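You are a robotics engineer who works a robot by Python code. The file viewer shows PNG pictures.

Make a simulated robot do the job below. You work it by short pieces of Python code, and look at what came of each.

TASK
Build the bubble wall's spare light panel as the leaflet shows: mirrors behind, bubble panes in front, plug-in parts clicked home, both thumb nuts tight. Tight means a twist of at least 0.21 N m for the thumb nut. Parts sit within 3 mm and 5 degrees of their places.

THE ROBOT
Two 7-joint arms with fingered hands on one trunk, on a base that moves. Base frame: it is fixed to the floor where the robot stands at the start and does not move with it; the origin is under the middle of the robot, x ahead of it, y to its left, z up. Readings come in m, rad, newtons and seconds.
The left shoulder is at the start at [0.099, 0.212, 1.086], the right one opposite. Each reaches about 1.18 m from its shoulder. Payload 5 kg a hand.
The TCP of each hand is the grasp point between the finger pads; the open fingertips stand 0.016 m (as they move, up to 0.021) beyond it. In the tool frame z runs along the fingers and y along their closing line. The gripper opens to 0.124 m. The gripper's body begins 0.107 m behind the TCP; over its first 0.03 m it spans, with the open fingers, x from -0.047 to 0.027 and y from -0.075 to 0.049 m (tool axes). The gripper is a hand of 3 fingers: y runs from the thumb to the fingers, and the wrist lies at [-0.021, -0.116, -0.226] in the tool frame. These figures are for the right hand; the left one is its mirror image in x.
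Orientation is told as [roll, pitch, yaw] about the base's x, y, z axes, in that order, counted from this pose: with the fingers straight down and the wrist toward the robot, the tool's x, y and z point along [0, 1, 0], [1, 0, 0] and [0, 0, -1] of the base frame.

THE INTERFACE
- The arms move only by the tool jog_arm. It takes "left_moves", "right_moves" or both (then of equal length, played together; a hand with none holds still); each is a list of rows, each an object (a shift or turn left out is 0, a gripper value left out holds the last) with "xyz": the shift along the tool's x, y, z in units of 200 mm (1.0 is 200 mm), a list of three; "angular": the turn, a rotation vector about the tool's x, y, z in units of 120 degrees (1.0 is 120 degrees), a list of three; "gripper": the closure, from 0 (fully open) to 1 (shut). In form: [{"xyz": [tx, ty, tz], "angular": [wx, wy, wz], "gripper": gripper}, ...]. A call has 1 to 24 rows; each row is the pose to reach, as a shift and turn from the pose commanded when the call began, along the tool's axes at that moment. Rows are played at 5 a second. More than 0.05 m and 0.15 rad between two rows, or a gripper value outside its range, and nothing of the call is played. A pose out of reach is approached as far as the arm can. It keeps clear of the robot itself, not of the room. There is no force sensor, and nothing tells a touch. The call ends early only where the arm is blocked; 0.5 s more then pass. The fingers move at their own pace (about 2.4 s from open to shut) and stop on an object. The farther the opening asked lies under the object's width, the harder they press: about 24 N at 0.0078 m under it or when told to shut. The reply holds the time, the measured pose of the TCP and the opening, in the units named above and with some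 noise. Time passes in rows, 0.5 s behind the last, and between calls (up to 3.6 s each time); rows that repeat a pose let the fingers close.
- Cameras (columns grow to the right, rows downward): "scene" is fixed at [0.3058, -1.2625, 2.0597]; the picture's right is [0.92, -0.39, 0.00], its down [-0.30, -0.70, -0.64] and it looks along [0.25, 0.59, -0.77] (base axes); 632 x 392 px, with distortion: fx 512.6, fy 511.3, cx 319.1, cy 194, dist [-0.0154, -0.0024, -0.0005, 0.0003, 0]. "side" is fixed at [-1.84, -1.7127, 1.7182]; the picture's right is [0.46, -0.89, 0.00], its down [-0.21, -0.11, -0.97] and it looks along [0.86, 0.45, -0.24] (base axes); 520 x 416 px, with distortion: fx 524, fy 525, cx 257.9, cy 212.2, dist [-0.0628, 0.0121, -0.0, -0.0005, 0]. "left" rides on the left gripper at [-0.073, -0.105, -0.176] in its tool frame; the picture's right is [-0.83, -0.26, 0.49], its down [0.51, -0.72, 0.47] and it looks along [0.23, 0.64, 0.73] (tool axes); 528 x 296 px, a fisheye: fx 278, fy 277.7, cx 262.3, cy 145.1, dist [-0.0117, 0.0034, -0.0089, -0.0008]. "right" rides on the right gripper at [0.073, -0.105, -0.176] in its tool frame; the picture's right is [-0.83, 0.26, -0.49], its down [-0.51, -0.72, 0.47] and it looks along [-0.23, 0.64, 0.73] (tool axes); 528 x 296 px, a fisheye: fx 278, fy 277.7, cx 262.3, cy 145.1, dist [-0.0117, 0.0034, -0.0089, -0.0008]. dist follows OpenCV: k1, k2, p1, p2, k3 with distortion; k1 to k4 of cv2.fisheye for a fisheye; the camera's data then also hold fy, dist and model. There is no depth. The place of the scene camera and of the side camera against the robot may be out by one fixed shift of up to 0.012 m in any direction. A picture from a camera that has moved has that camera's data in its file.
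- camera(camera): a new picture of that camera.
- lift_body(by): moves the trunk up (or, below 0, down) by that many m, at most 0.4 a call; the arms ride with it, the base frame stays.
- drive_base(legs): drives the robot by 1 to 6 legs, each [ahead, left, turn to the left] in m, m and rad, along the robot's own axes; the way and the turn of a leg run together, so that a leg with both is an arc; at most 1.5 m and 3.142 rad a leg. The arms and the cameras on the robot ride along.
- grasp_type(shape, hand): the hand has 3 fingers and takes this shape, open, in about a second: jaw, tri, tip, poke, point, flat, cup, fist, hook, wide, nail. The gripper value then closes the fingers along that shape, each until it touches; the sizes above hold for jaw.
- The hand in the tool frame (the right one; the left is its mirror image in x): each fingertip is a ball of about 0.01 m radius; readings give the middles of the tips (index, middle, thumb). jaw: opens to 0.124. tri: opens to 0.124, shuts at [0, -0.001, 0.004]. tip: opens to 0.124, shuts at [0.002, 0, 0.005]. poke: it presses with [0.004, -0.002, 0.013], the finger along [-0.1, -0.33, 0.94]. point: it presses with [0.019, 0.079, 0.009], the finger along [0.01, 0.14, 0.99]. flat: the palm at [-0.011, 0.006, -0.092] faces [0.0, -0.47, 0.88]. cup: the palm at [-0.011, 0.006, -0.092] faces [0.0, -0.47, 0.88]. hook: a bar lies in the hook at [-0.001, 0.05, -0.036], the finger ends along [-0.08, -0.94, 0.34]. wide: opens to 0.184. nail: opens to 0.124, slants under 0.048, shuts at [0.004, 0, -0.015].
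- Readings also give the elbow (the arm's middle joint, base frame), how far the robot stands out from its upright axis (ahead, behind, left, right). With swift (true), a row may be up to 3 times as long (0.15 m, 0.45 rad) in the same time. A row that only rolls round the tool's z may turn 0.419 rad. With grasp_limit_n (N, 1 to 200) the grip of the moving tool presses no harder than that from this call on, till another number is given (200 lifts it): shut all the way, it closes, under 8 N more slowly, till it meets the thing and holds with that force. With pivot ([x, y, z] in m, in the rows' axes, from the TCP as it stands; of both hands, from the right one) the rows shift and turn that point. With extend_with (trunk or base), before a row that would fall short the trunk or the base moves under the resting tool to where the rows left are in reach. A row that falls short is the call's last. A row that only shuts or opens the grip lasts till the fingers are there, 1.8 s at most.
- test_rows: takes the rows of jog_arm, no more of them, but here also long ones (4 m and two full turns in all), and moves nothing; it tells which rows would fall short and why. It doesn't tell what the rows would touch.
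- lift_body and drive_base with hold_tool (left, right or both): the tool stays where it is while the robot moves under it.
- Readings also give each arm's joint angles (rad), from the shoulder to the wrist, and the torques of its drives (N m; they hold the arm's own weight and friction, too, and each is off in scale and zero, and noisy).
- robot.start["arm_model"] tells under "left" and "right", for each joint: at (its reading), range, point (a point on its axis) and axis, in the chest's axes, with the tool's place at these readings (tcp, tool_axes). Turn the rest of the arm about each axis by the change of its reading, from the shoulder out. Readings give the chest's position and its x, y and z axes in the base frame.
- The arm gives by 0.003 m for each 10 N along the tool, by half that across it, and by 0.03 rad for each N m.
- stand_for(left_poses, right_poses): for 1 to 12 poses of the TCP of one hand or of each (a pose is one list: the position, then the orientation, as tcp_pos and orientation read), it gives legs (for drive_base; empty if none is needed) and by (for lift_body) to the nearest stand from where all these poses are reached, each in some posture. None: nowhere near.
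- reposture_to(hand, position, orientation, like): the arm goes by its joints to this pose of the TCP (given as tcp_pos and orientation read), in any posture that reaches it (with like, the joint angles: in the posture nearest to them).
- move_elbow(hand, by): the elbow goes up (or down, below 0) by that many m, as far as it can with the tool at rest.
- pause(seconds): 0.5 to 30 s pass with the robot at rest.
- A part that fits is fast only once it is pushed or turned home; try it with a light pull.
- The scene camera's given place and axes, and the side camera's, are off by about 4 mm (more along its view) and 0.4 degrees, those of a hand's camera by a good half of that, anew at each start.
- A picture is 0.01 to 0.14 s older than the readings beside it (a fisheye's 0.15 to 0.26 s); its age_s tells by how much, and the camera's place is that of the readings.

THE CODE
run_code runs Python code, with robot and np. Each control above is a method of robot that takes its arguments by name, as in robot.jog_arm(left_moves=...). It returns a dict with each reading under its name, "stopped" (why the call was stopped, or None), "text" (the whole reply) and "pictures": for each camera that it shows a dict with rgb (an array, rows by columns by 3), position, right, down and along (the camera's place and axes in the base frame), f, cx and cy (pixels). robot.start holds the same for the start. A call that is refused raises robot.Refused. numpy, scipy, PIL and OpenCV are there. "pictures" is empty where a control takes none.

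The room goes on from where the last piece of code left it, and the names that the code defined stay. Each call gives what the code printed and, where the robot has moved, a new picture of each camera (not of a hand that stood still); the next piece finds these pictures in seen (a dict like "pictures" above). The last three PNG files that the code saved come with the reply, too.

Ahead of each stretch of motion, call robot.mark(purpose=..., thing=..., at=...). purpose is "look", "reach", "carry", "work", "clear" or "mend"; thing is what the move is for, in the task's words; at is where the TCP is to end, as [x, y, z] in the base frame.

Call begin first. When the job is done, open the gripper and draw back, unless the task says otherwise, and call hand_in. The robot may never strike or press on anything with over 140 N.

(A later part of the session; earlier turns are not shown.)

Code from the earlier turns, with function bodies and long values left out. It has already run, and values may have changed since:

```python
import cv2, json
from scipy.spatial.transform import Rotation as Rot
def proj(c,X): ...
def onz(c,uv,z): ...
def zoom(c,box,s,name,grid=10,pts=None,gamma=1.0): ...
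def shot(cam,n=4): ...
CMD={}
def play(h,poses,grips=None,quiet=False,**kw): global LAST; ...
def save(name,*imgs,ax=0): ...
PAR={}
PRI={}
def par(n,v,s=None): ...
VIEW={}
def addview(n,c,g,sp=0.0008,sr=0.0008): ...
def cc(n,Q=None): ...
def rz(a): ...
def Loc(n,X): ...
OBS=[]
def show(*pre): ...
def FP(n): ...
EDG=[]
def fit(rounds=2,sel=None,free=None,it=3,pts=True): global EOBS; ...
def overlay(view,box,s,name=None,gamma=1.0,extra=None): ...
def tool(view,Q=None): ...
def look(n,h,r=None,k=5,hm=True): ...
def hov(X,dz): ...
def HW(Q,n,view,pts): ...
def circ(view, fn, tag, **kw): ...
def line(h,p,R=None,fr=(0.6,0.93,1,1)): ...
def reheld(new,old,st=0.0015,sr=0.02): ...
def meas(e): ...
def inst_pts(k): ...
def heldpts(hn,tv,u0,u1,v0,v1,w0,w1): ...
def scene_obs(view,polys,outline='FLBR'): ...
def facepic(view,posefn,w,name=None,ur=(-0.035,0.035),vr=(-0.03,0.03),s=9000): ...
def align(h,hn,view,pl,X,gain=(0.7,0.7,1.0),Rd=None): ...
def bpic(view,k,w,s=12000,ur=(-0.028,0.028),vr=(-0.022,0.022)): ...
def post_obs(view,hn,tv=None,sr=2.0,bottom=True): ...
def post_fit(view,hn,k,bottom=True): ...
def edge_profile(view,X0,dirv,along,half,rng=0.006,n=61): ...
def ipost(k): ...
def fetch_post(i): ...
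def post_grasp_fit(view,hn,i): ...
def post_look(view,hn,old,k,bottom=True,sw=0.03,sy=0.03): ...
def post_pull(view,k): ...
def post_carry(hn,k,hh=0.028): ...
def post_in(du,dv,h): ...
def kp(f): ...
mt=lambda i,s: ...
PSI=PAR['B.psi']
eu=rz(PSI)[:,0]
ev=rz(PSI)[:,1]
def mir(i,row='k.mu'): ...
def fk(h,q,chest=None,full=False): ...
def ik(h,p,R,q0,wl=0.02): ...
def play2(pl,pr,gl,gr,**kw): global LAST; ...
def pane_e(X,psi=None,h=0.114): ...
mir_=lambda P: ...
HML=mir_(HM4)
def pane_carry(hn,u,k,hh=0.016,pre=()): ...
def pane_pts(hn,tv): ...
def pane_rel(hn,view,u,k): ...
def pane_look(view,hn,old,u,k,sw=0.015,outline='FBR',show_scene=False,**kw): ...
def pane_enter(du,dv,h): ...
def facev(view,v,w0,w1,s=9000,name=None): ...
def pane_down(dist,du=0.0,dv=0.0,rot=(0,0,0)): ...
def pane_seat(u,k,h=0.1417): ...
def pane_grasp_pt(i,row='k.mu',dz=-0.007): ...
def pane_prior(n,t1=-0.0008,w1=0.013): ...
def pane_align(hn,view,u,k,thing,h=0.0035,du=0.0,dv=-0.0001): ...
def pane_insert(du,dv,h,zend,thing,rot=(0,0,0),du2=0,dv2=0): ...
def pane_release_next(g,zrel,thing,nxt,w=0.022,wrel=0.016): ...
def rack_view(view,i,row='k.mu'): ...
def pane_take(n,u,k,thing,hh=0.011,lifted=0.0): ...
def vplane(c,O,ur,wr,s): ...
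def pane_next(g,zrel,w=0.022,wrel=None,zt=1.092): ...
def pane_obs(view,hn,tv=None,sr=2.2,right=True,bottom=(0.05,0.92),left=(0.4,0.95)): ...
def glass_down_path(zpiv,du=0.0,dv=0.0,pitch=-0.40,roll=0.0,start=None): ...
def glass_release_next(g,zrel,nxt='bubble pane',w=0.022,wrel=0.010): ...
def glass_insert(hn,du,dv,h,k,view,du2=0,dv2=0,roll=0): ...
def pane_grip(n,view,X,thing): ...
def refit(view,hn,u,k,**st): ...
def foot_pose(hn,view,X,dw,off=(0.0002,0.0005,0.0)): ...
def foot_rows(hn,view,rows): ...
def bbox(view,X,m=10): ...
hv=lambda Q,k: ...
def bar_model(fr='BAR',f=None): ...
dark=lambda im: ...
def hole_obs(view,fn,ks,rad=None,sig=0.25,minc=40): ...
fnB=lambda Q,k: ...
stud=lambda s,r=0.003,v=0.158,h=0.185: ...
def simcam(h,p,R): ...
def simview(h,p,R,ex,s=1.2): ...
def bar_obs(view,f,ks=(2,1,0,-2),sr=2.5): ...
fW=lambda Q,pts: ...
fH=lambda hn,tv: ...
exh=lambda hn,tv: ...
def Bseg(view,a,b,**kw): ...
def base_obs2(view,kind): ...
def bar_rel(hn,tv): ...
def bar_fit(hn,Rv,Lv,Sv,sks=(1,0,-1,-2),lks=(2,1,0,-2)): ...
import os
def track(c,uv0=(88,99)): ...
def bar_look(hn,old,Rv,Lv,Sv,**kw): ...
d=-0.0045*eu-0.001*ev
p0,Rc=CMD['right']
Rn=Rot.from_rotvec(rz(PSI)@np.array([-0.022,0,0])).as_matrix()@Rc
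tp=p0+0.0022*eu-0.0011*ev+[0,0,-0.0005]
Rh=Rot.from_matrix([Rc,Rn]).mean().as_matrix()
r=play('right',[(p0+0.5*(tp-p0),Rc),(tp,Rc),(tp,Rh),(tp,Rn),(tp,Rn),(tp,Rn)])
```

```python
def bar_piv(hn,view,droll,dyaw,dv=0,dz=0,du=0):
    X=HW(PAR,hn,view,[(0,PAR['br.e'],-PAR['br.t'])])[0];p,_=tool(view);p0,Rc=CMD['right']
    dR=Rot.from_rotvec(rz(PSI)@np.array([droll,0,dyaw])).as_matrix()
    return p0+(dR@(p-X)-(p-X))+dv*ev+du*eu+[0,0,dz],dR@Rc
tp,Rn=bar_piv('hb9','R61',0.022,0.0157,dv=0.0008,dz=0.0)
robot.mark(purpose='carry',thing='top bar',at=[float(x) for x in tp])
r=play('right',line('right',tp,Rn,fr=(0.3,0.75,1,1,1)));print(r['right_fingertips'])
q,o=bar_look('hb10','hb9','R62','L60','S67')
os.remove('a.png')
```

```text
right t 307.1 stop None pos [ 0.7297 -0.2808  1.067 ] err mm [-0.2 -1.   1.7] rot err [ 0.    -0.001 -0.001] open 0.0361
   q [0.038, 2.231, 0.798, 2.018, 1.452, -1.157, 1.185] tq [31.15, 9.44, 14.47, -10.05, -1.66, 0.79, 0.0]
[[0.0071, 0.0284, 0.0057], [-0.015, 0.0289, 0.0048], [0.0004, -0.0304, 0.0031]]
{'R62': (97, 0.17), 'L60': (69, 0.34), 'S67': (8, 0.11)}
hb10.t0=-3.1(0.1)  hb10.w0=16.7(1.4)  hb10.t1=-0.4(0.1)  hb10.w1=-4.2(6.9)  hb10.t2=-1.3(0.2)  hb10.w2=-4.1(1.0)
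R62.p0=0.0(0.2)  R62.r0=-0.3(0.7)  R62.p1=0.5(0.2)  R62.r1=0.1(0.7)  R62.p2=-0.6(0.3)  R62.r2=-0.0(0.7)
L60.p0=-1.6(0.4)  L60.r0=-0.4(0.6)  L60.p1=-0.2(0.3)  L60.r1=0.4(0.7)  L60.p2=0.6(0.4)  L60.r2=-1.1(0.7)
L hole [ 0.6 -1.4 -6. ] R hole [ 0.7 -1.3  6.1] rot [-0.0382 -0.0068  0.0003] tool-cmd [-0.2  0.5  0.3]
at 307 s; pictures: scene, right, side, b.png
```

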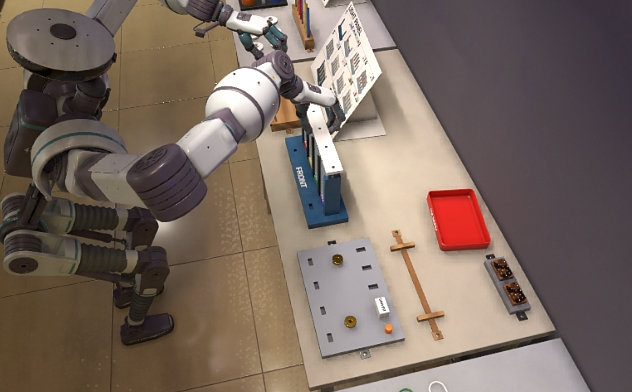

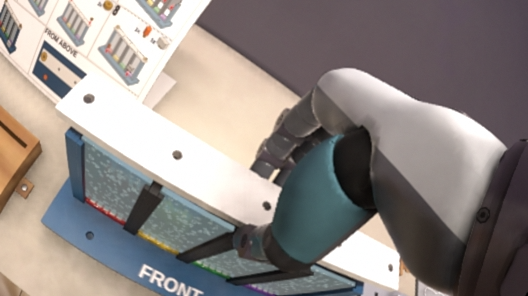

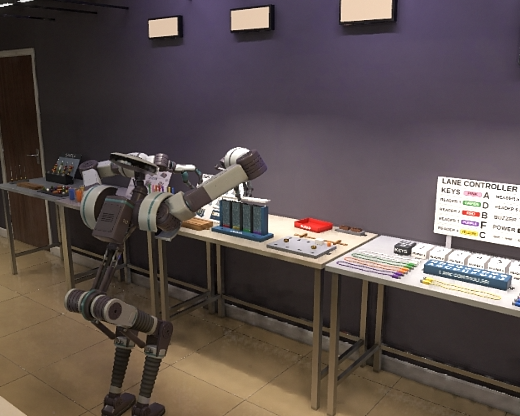

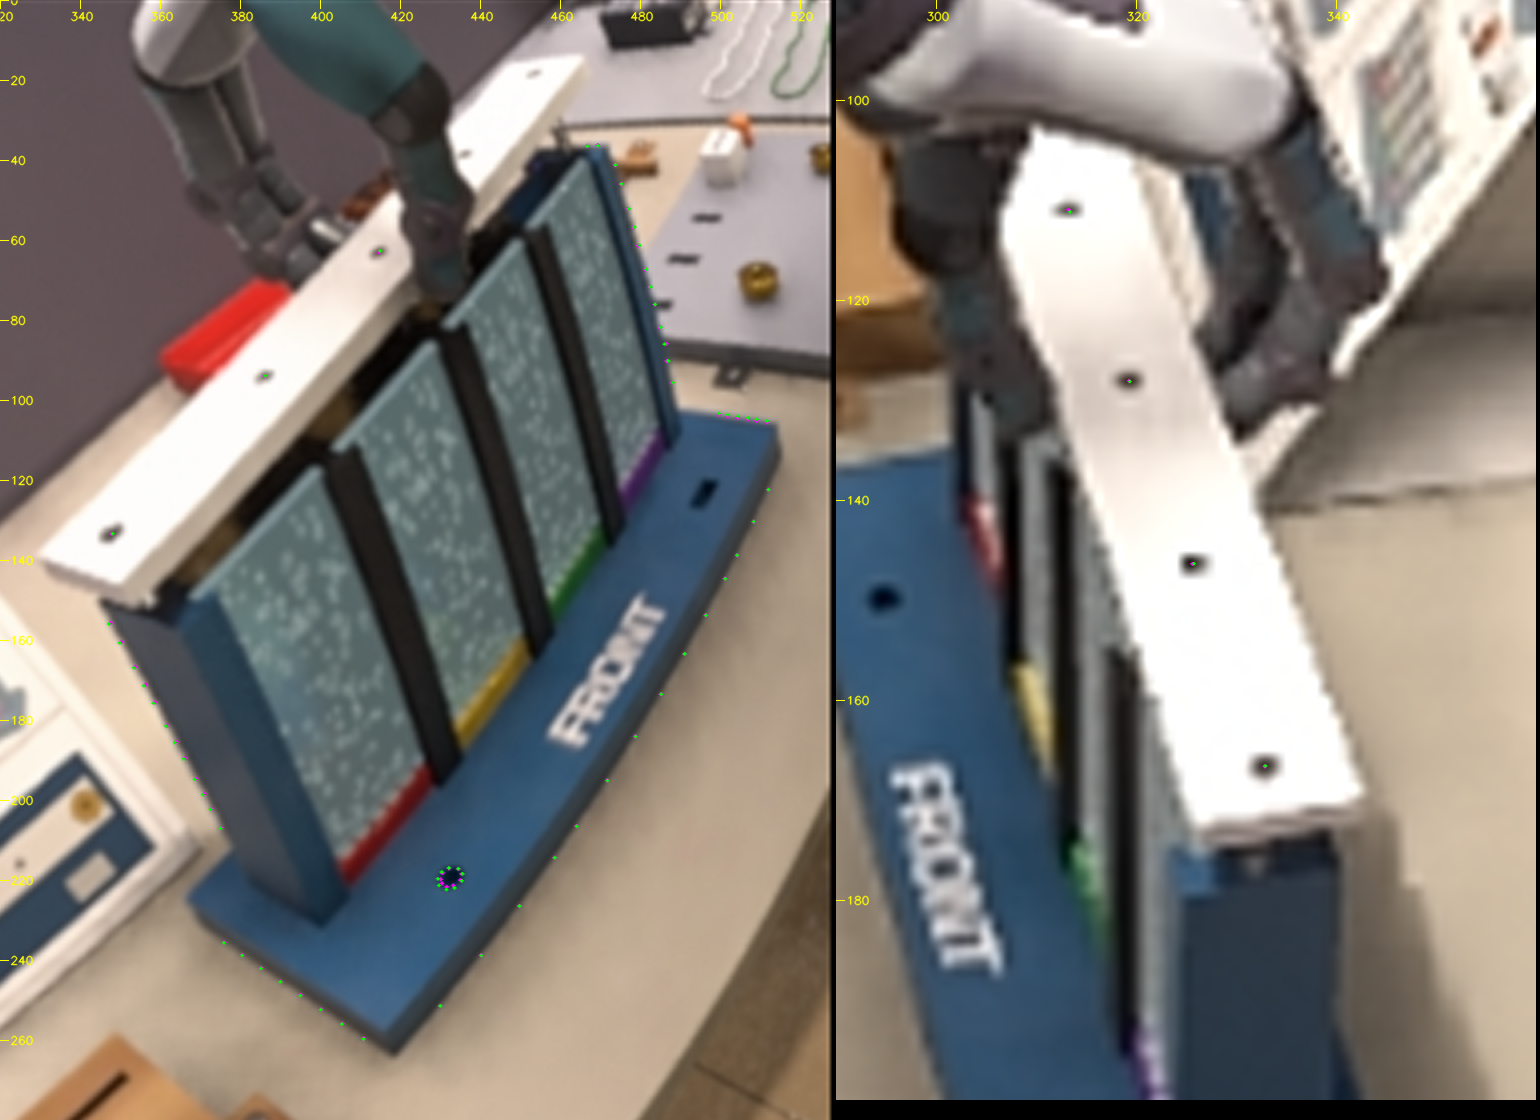

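```python
ps=[bar_piv('hb10','R62',ro,-0.001*f,dv=0.0016*f,dz=dz) for ro,f,dz in((0.003,0.6,0),(0.008,1,0),(0.016,1,0),(0.025,1,0),(0.033,1,0),(0.036,1,0),(0.036,1,0))]
robot.mark(purpose='carry',thing='top bar',at=[float(x) for x in ps[-1][0]])
r=play('right',ps);print(r['right_fingertips'])
q,o=bar_look('hb11','hb10','R63','L61','S68')
os.remove('a.png')
```

```text
right t 308.6 stop None pos [ 0.7291 -0.2786  1.0586] err mm [-0.9  0.  -1.1] rot err [ 0.    -0.003 -0.003] open 0.0364
   q [0.031, 2.21, 0.796, 2.028, 1.445, -1.133, 1.203] tq [30.64, 10.68, 14.61, -9.95, -1.57, 0.76, -0.12]
[[0.0071, 0.0284, 0.0057], [-0.015, 0.0289, 0.0048], [0.0004, -0.0304, 0.0031]]
{'R63': (97, 0.21), 'L61': (69, 0.36), 'S68': (8, 0.12)}
hb11.t0=-3.2(0.1)  hb11.w0=22.2(1.4)  hb11.t1=-0.3(0.1)  hb11.w1=-7.3(6.9)  hb11.t2=-1.1(0.2)  hb11.w2=-3.7(1.0)
R63.p0=-0.8(0.2)  R63.r0=-0.8(0.7)  R63.p1=0.4(0.2)  R63.r1=0.8(0.7)  R63.p2=0.2(0.3)  R63.r2=0.3(0.7)
L61.p0=-1.6(0.4)  L61.r0=-0.5(0.6)  L61.p1=-0.4(0.3)  L61.r1=0.4(0.7)  L61.p2=0.6(0.4)  L61.r2=-1.3(0.7)
L hole [-0.5  0.2 -6.8] R hole [-0.3  0.1 -7.3] rot [ 0.0014 -0.0118  0.0004] tool-cmd [-1.1  0.8 -0.9]
at 309 s; pictures: scene, right, side, b.png
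```

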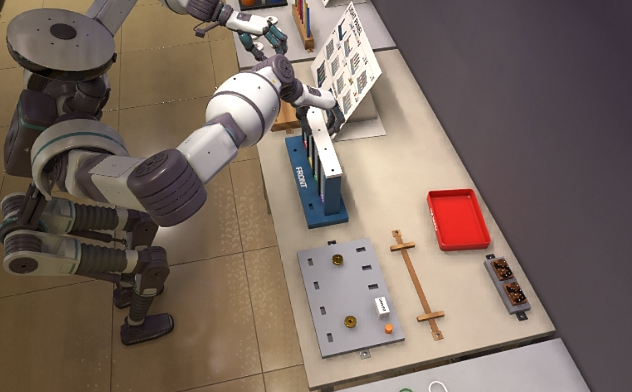

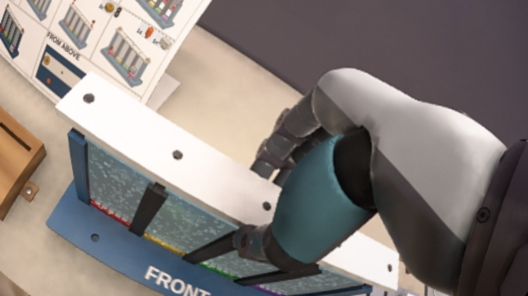

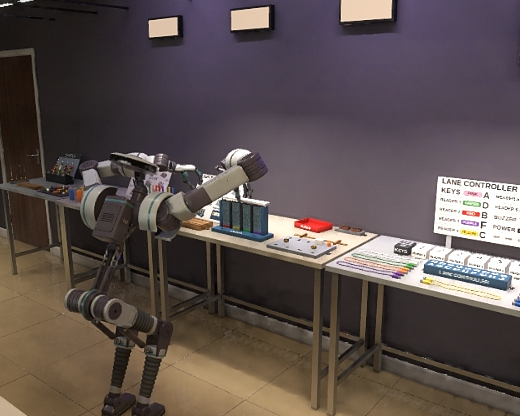

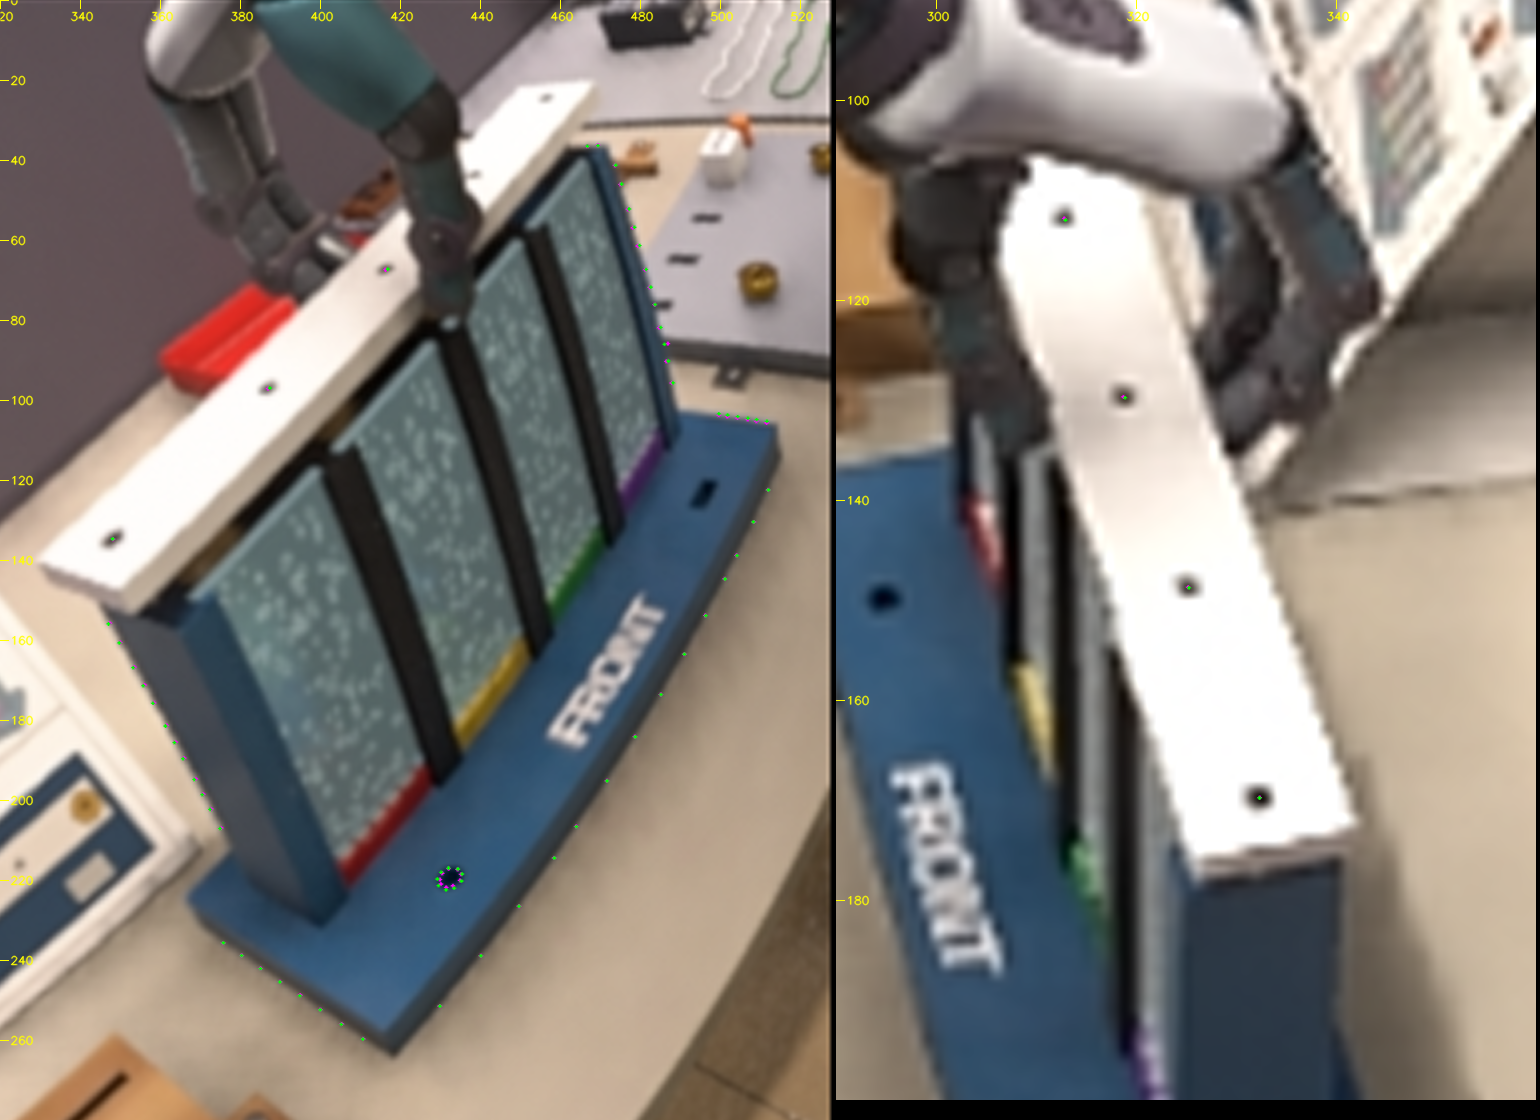

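```python
p0,Rc=CMD['right'];d=0.0004*eu-0.0002*ev
robot.mark(purpose='carry',thing='top bar',at=[float(x) for x in hov(p0+d,-0.0205)])
r=play('right',[(hov(p0+d,-z),Rc) for z in(0.003,0.0075,0.012,0.016,0.019,0.0205,0.0205,0.0205)]);print(r['right_fingertips'])
q,o=bar_look('hb12','hb11','R64','L62','S69')
```

```text
right t 310.3 stop None pos [ 0.7309 -0.2777  1.0413] err mm [0.6 1.2 2.1] rot err [ 0.    -0.003 -0.003] open 0.0371
   q [0.014, 2.206, 0.782, 2.042, 1.414, -1.114, 1.225] tq [28.02, 10.62, 12.46, -7.21, -1.14, 0.74, -0.14]
[[0.0071, 0.0284, 0.0057], [-0.0165, 0.0287, 0.0049], [0.0004, -0.0304, 0.0031]]
skip R64 2 190.8364 [-0.9592 -4.9948]
skip R64 -2 196.96901 [ 4.7596 -4.4974]
{'R64': (90, 0.11), 'L62': (67, 0.29), 'S69': (8, 0.13)}
hb12.t0=-3.4(0.1)  hb12.w0=20.5(2.2)  hb12.t1=-0.2(0.2)  hb12.w1=1.1(6.9)  hb12.t2=-1.8(0.3)  hb12.w2=-5.4(1.5)
R64.p0=-0.9(0.3)  R64.r0=-0.0(0.7)  R64.p1=0.6(0.3)  R64.r1=0.6(0.7)  R64.p2=0.5(0.3)  R64.r2=0.4(0.7)
L62.p0=-1.1(0.4)  L62.r0=-0.7(0.7)  L62.p1=-0.1(0.3)  L62.r1=0.6(0.7)  L62.p2=0.3(0.4)  L62.r2=-0.7(0.7)
L hole [  1.   -0.1 -23.1] R hole [  0.1  -0.2 -23.4] rot [ 0.001  -0.0025 -0.0028] tool-cmd [-0.6  0.7  2.8]
at 310 s; pictures: scene, right, side, a.png, b.png
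```

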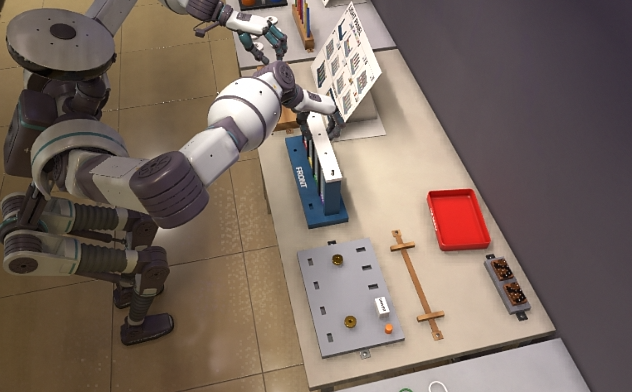

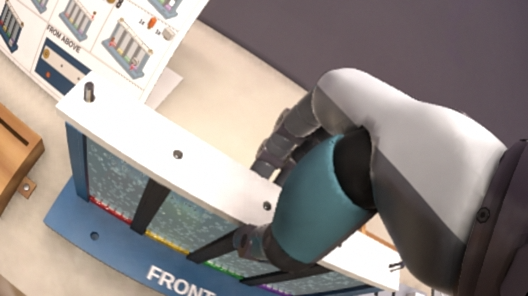

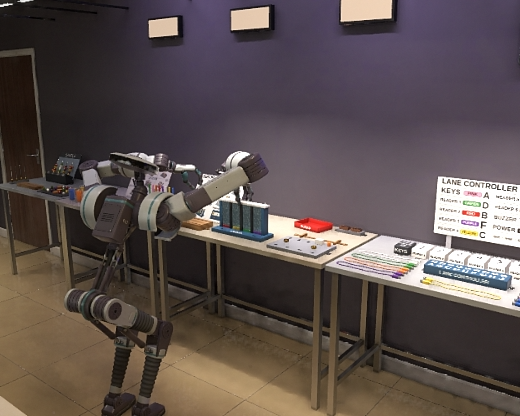

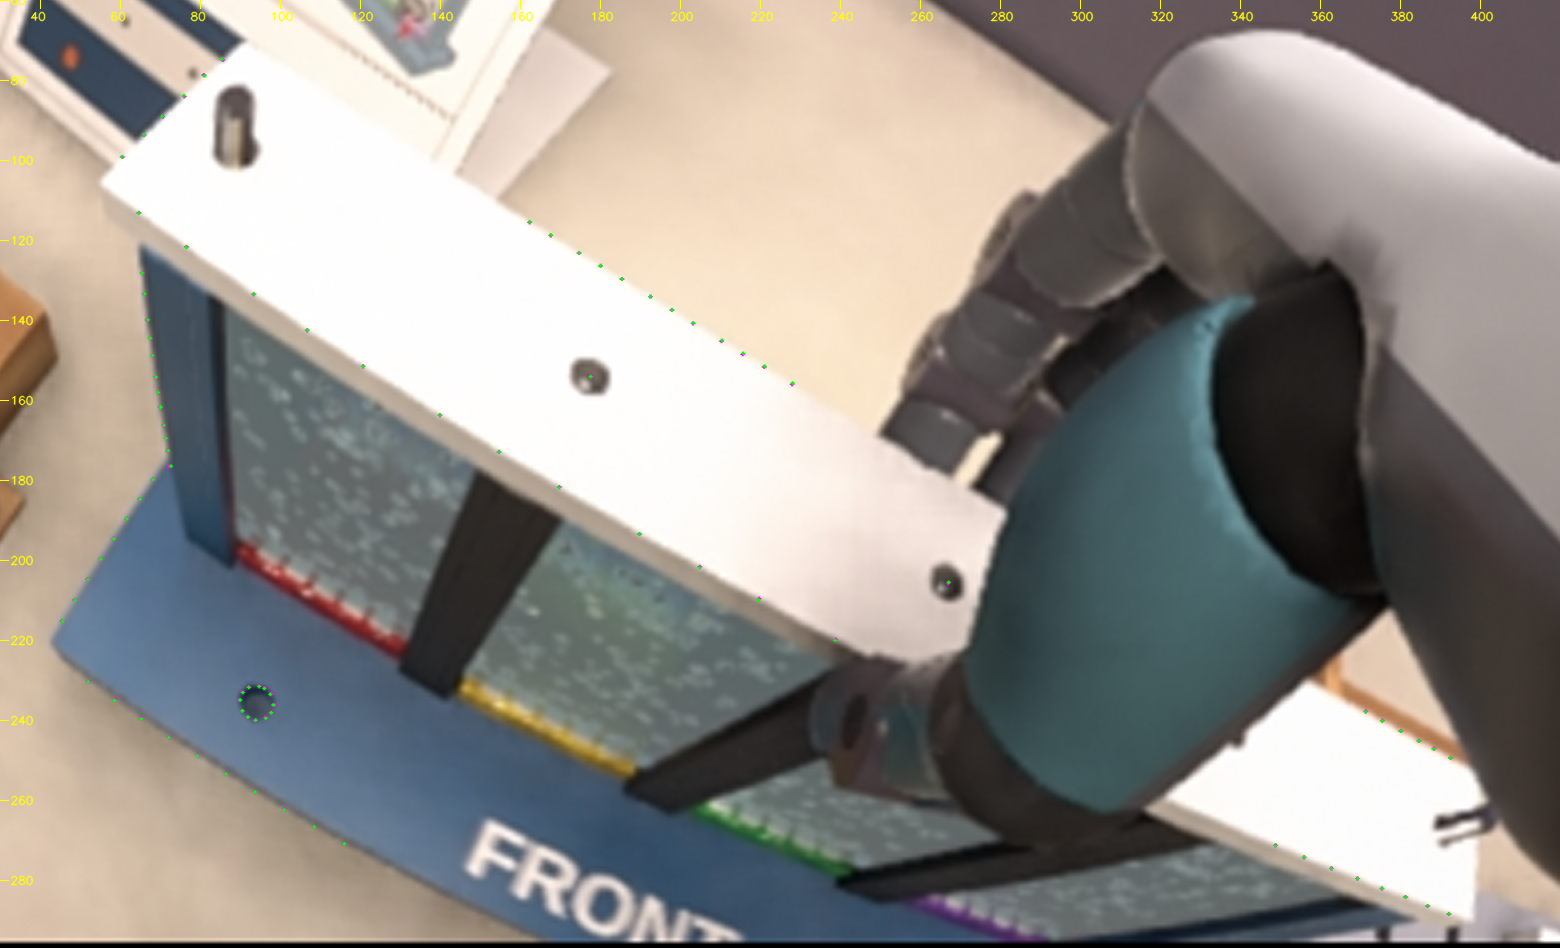

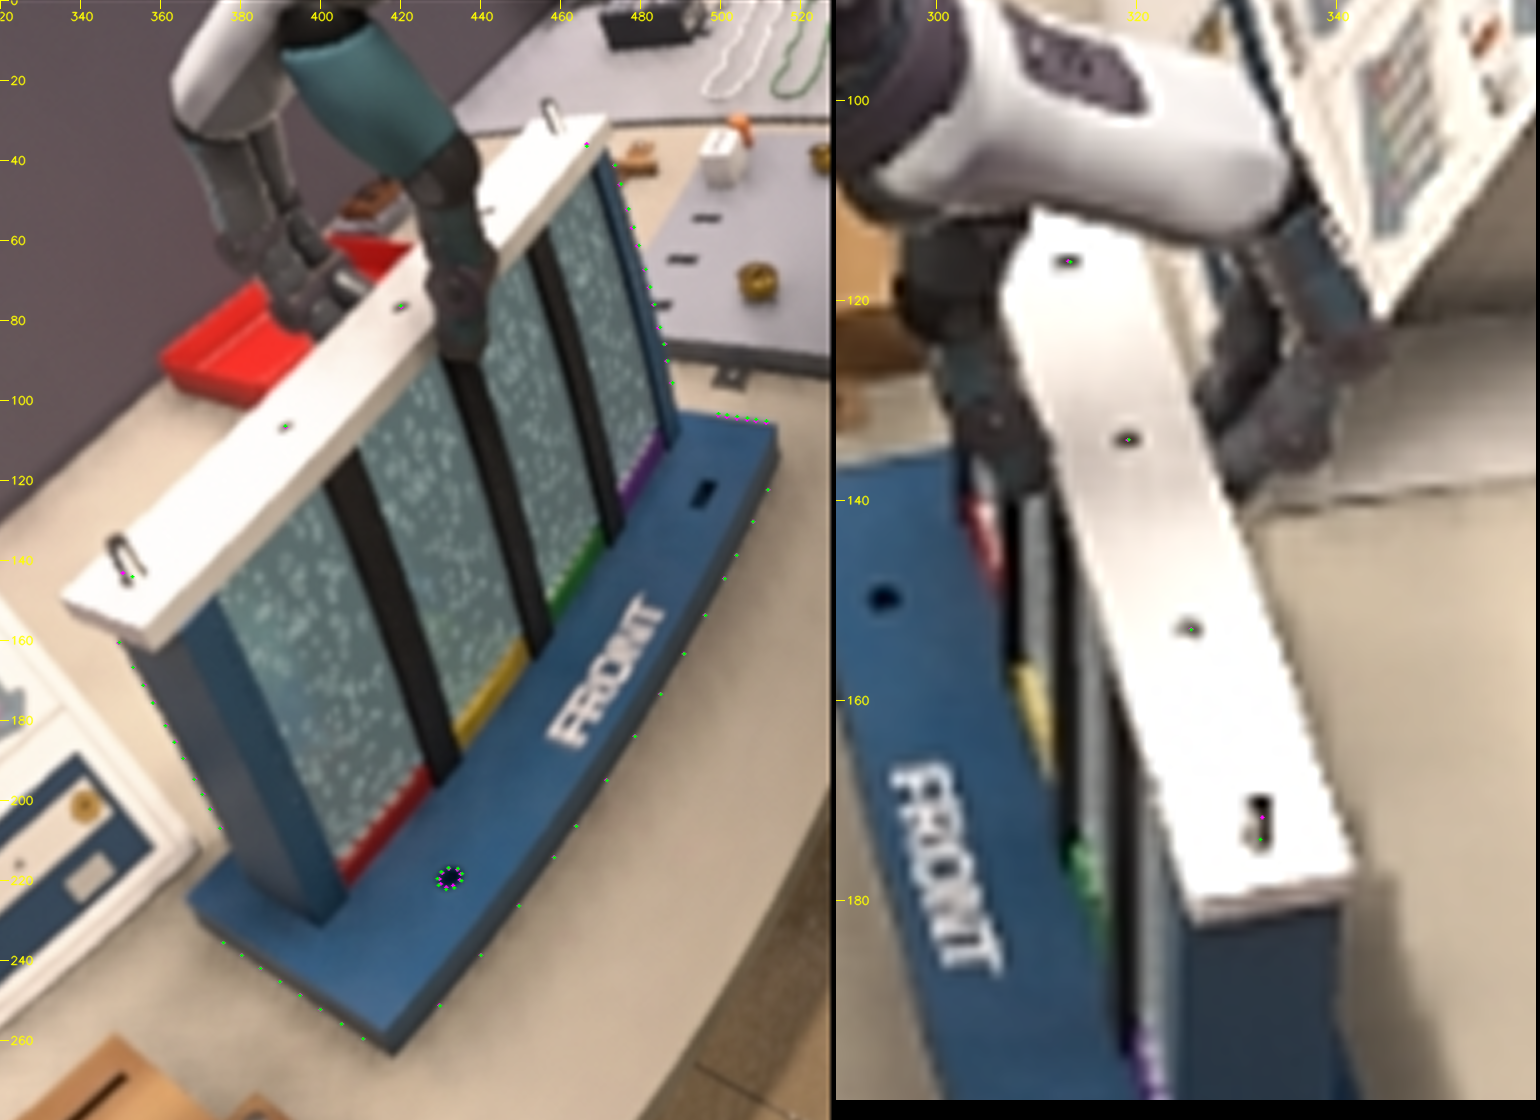

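```python
OBS[:]=[o for o in OBS if not(o['view'] in('L62','S69') and o['tag']=='barhole')]
n1=onz(cc('S69'),(337.5,259),0.878);n2=FP('nut2');drv=onz(cc('S69'),(381.6,304.5),0.892);knb=onz(cc('S69'),(388,327),0.888)
print(n1,n2,drv,knb)
def best(X,n=8,skip=()):
    out=[]
    for v,c in VIEW.items():
        if c.get('g') not in('left','right') or v in skip: continue
        C=cc(v);d=X-C['position'];D=np.linalg.norm(d)
        if d@C['along']/D<0.45: continue
        u=proj(C,X.reshape(1,3))[0]
        if not(14<u[0]<514 and 14<u[1]<282): continue
        if cv2.pointPolygonTest(np.array(HML if c['g']=='left' else [(524.6-x,y) for x,y in HML],np.float32),(float(u[0]),float(u[1])),True)>-8: continue
        out.append((round(D,3),v))
    return sorted(out)[:n]
def sheet(X,vs,r=0.035,px=330,gamma=0.8,extra=None):
    ims=[]
    for v in vs:
        C=cc(v);u=proj(C,X.reshape(1,3))[0];h=r*C['f']/np.linalg.norm(X-C['position'])
        b=(u[0]-h,u[1]-h,u[0]+h,u[1]+h);o=overlay(v,b,px/2/h,gamma=gamma,extra=extra)[:px-2,:px-2].copy();cv2.putText(o,v,(px-60,px-10),0,0.6,(0,255,0),1);ims.append(o)
    return np.concatenate(ims,1)
for X in(n1,n2,drv,knb): print(best(X,14))
```

```text
[ 0.6496 -0.5929  0.878 ] [ 0.6025 -0.7712  0.8807] [ 0.6915 -0.768   0.892 ] [ 0.6787 -0.8268  0.888 ]
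[(np.float64(0.256), 'R24'), (np.float64(0.267), 'R20'), (np.float64(0.291), 'R15'), (np.float64(0.316), 'R28'), (np.float64(0.317), 'R29'), (np.float64(0.323), 'R16'), (np.float64(0.336), 'L31'), (np.float64(0.339), 'R40'), (np.float64(0.342), 'L30'), (np.float64(0.352), 'L24'), (np.float64(0.371), 'R46'), (np.float64(0.486), 'R0'), (np.float64(0.49), 'L23'), (np.float64(0.496), 'L28')]
[(np.float64(0.248), 'R15'), (np.float64(0.284), 'R16'), (np.float64(0.304), 'R46'), (np.float64(0.475), 'R0')]
[(np.float64(0.304), 'R15'), (np.float64(0.332), 'R16'), (np.float64(0.56), 'L23'), (np.float64(0.566), 'L22'), (np.float64(0.569), 'L28'), (np.float64(0.569), 'L29'), (np.float64(0.578), 'L27'), (np.float64(0.903), 'L51'), (np.float64(0.905), 'L52'), (np.float64(0.905), 'L53'), (np.float64(0.905), 'L54'), (np.float64(0.905), 'L55'), (np.float64(0.905), 'L56'), (np.float64(0.905), 'L57')]
[(np.float64(0.956), 'L51'), (np.float64(0.957), 'L61'), (np.float64(0.958), 'L52'), (np.float64(0.958), 'L53'), (np.float64(0.958), 'L54'), (np.float64(0.958), 'L55'), (np.float64(0.958), 'L56'), (np.float64(0.958), 'L57'), (np.float64(0.958), 'L58'), (np.float64(0.958), 'L59'), (np.float64(0.958), 'L60'), (np.float64(0.958), 'L62')]
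at 310 s; pictures: none, as the robot has not moved
```

```python
save('a.png',sheet(n1,['R24','R20','R15','R28','L31','L24'],0.03,310,0.7),sheet(n2,['R15','R16','R46','R0','S69','L62'][:5],0.03,310,0.7),sheet(drv,['R15','R16','L23','L62','S69'],0.07,310,1.0))
# leaflet steps 7 and 8
save('b.png',zoom(VIEW['L10'],(235,0,425,130),8,None,0))
```

```text
at 310 s; pictures: a.png, b.png
```

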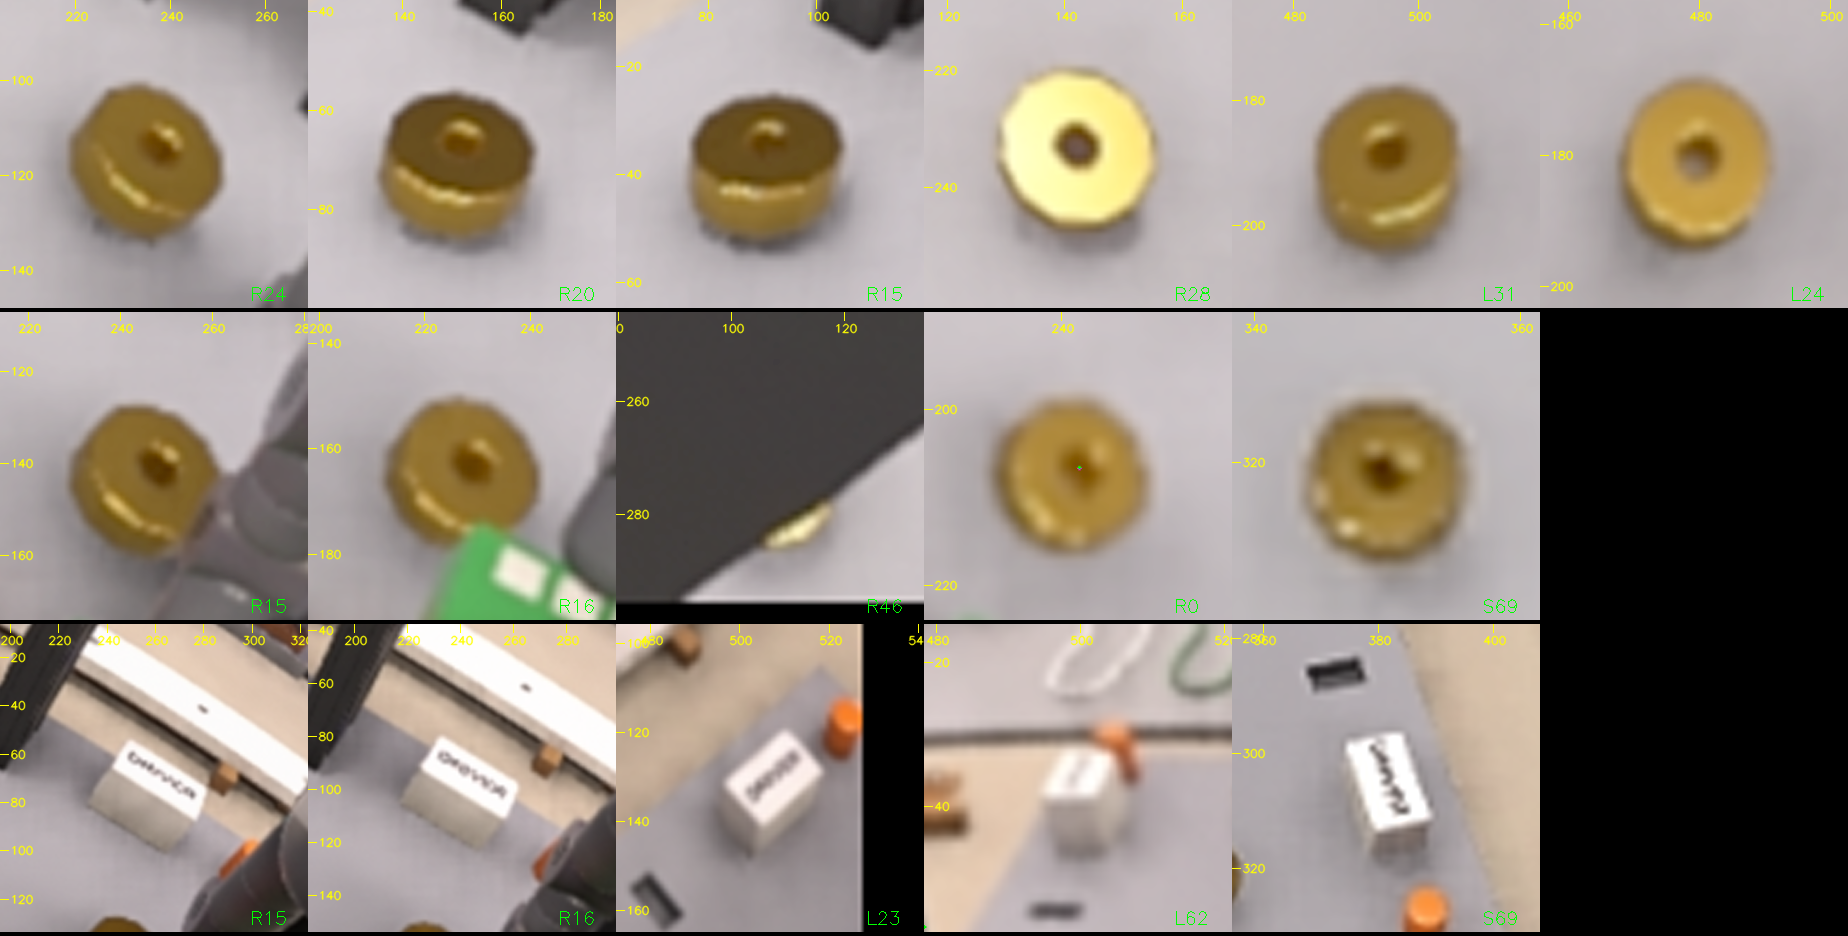

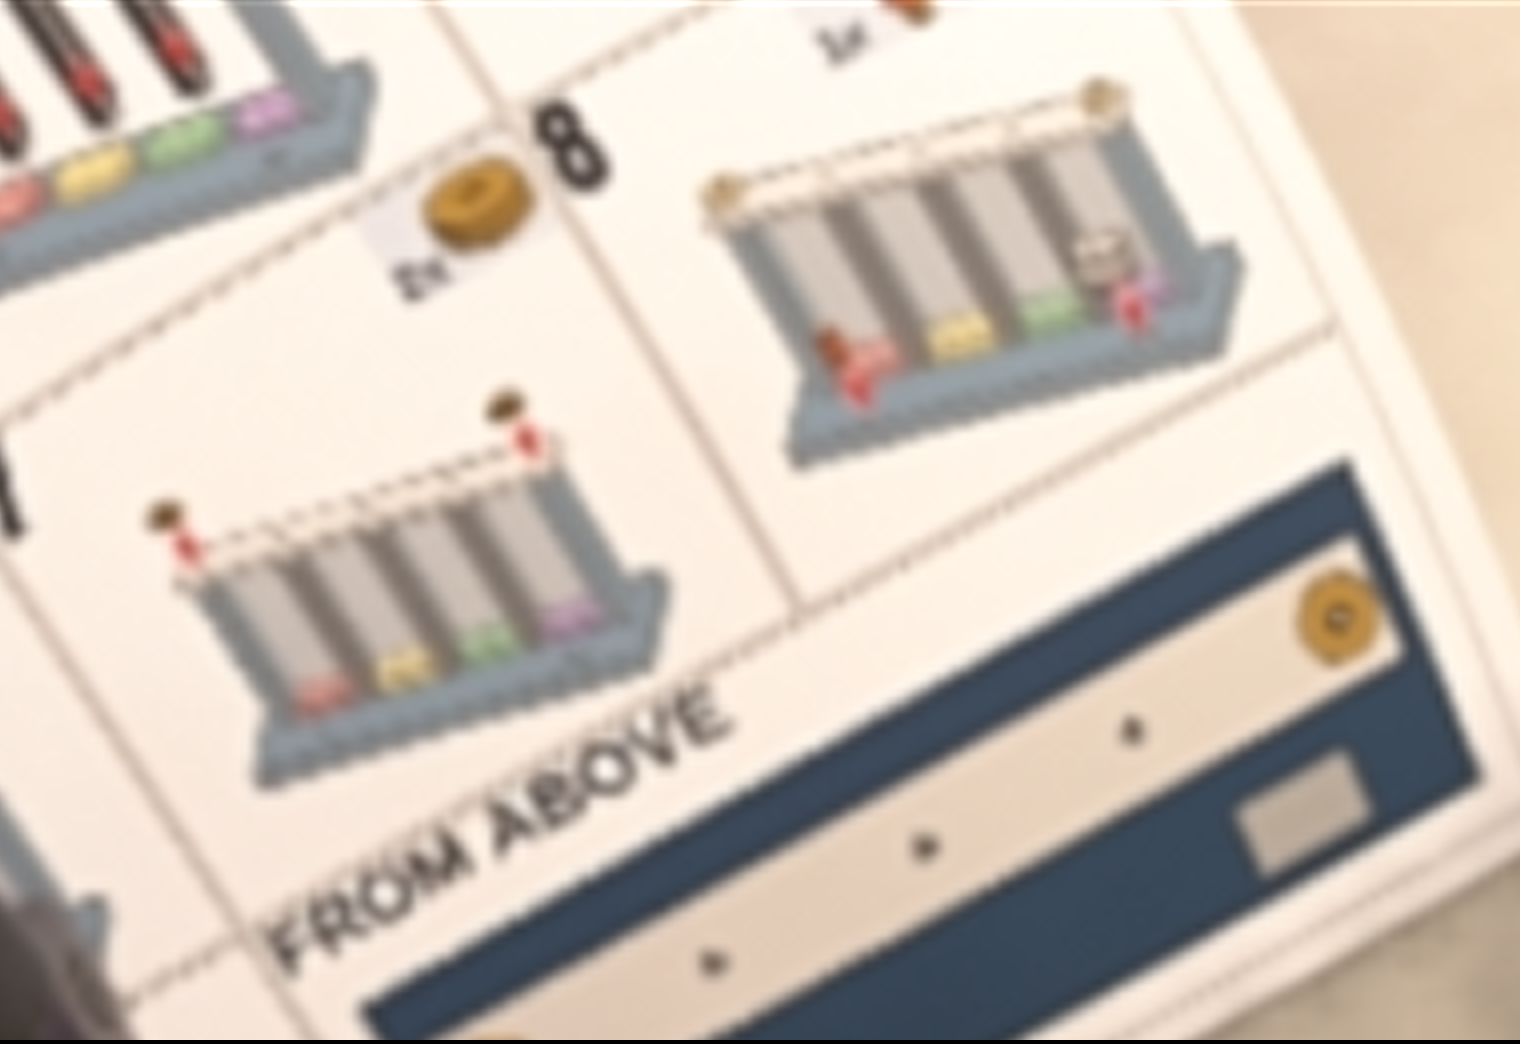

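```python
def arc(view,fn,a0,a1,tag,**kw):
    """fn(Q)->(centre,radius[,R]); angles a0..a1 counted from the direction toward the camera"""
    o=fn(PAR);c=o[0];d=cc(view)['position']-c
    if len(o)>2: d=o[2].T@d
    ph=np.arctan2(d[1],d[0])
    def cur(Q,t):
        o=fn(Q);a=ph+a0+(a1-a0)*t;P_=o[1]*np.c_[np.cos(a),np.sin(a),0*a]
        return o[0]+(P_@o[2].T if len(o)>2 else P_)
    e=dict(view=view,cur=cur,tag=tag,t0=0,t1=1,sr=2.0,sig=0.35,ming=4,nmax=10,pol=0,polys=[]);e.update(kw);EDG.append(e)
def cyl_obs(view,n,rk,hk,far=(1.7,4.58),near=(-1.35,1.35),**kw):
    top=lambda Q:np.array([Q[f'{n}.{k}'] for k in range(3)])
    if far: arc(view,lambda Q:(top(Q),Q[rk]),*far,'cyl',**kw)
    if near: arc(view,lambda Q:(top(Q)-[0,0,Q[hk]],Q[rk]),*near,'cyl',**kw)
par('nt.r',0.015,0.002);par('nt.h',0.014,0.003);par('nt.b',0.0043,0.001)
for k in range(3): par(f'N1.{k}',[n1[0],n1[1]-0.0003,0.8807][k],0.004);par(f'N2.{k}',n2[k],0.004)
V1=['R24','R20','R15','R28','L31','L24','R29'];V2=['R15','R16','R0']
for v in V1: cyl_obs(v,'N1','nt.r','nt.h',sr=2.5)
cyl_obs('R0','N2','nt.r','nt.h');cyl_obs('R15','N2','nt.r','nt.h',far=(2.7,4.58),near=(-1.35,0.7));cyl_obs('R16','N2','nt.r','nt.h',far=(2.0,4.58),near=(-1.35,0.3))
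for v in('R28','L24'): circ(v,lambda Q:(np.array([Q[f'N1.{k}'] for k in range(3)]),Q['nt.b']),'cyl');EDG[-1]['polys']=[]
fit(4,sel=lambda e:e['tag']=='cyl',free=lambda k:k.split('.')[0] in('N1','N2','nt'));show('N1','N2','nt')
save('a.png',sheet(FP('N1'),V1[:6],0.025,310,0.7),sheet(FP('N2'),V2,0.025,310,0.7))
print(Loc('B',FP('N1')),Loc('B',FP('N2')),PAR['T.z'])
```

```text
{'R24': (20, 0.54), 'R20': (19, 0.48), 'R15': (38, 0.55), 'R28': (31, 0.26), 'L31': (20, 0.33), 'L24': (24, 0.88), 'R29': (20, 0.77), 'R0': (20, 0.83), 'R16': (20, 0.89)}
N1.0=648.6(0.1)  N1.1=-592.2(0.1)  N1.2=881.9(0.3)
N2.0=604.1(1.1)  N2.1=-772.6(0.5)  N2.2=881.2(1.5)
nt.r=13.7(0.2)  nt.h=13.6(0.5)  nt.b=4.2(0.2)
[-0.0232 -0.3203  0.0088] [-0.035  -0.5057  0.008 ] 0.8663286864898524
at 310 s; pictures: a.png
```

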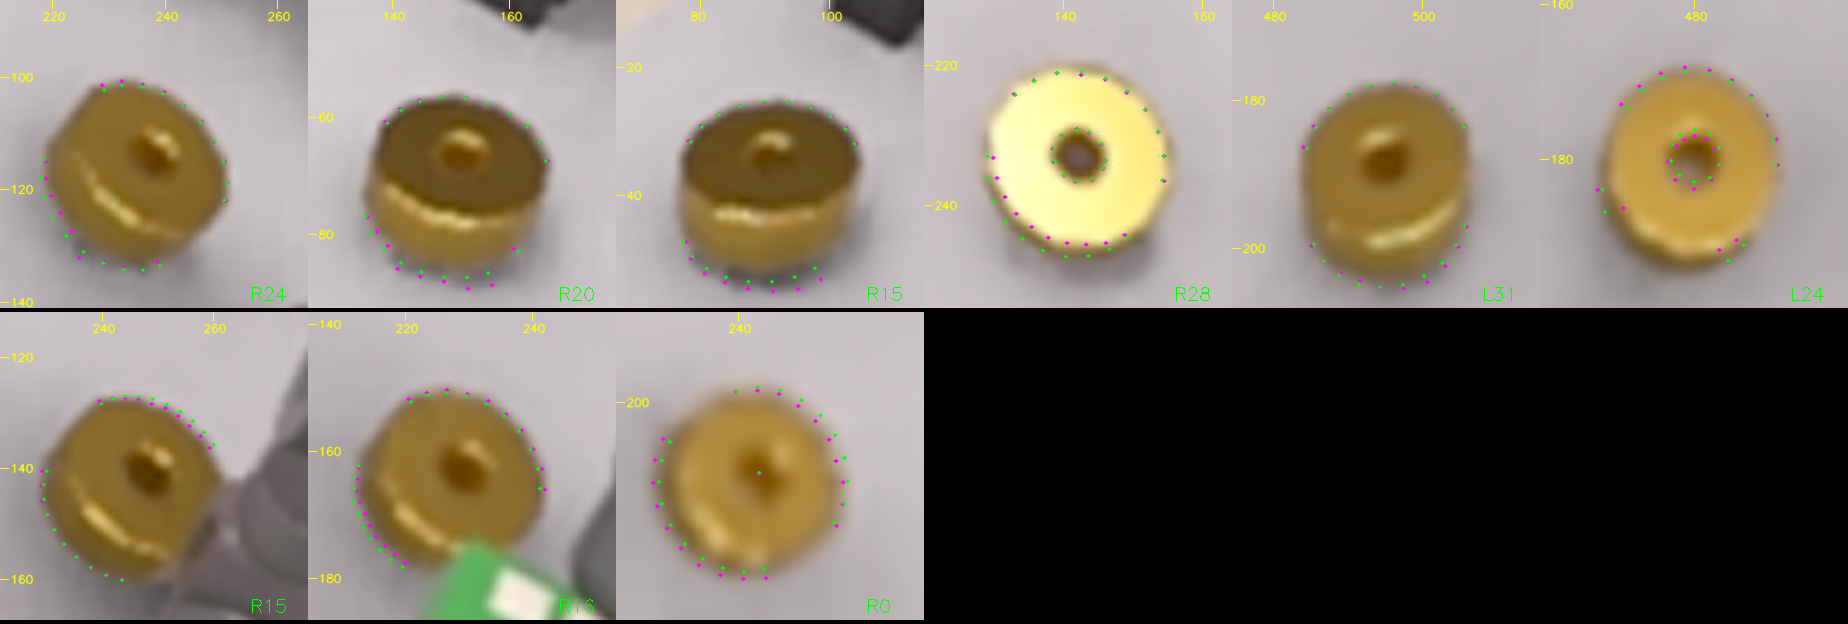

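```python
_meas1=meas
def meas(e):
    if e.get('chan') is None: return _meas1(e)
    V=VIEW[e['view']];im=V['img'];V['img']=np.repeat(e['chan'](im)[...,None],3,2).astype(np.float32)
    try: return _meas1(e)
    finally: V['img']=im
yel=lambda im:np.clip((im[...,0]-im[...,2])/(im[...,0]+im[...,2]+40),0,0.36)*400
for e in EDG:
    if e['tag']=='cyl': e['chan']=yel
EDG[:]=[e for e in EDG if not(e['tag']=='cyl' and e['nmax']==12)]
fit(4,sel=lambda e:e['tag']=='cyl',free=lambda k:k.split('.')[0] in('N1','N2','nt'));show('N1','N2','nt')
save('a.png',sheet(FP('N1'),V1[:6],0.025,310,0.7),sheet(FP('N2'),V2,0.025,310,0.7))
save('b.png',zoom(VIEW['R15'],(68,15,115,62),14,None,0,gamma=0.6),zoom(VIEW['L62'],(497,58,522,83),26,None,0,gamma=0.6),ax=1)
```

```text
{'R24': (20, 0.23), 'R20': (20, 0.34), 'R15': (40, 0.35), 'R28': (20, 0.94), 'L31': (20, 0.42), 'L24': (20, 0.18), 'R29': (20, 0.7), 'R0': (20, 0.3), 'R16': (20, 1.46)}
N1.0=648.8(0.2)  N1.1=-592.2(0.1)  N1.2=880.3(0.3)
N2.0=603.1(0.9)  N2.1=-772.4(0.4)  N2.2=879.7(1.1)
nt.r=14.4(0.1)  nt.h=8.7(0.5)  nt.b=4.2(0.2)
at 310 s; pictures: a.png, b.png
```

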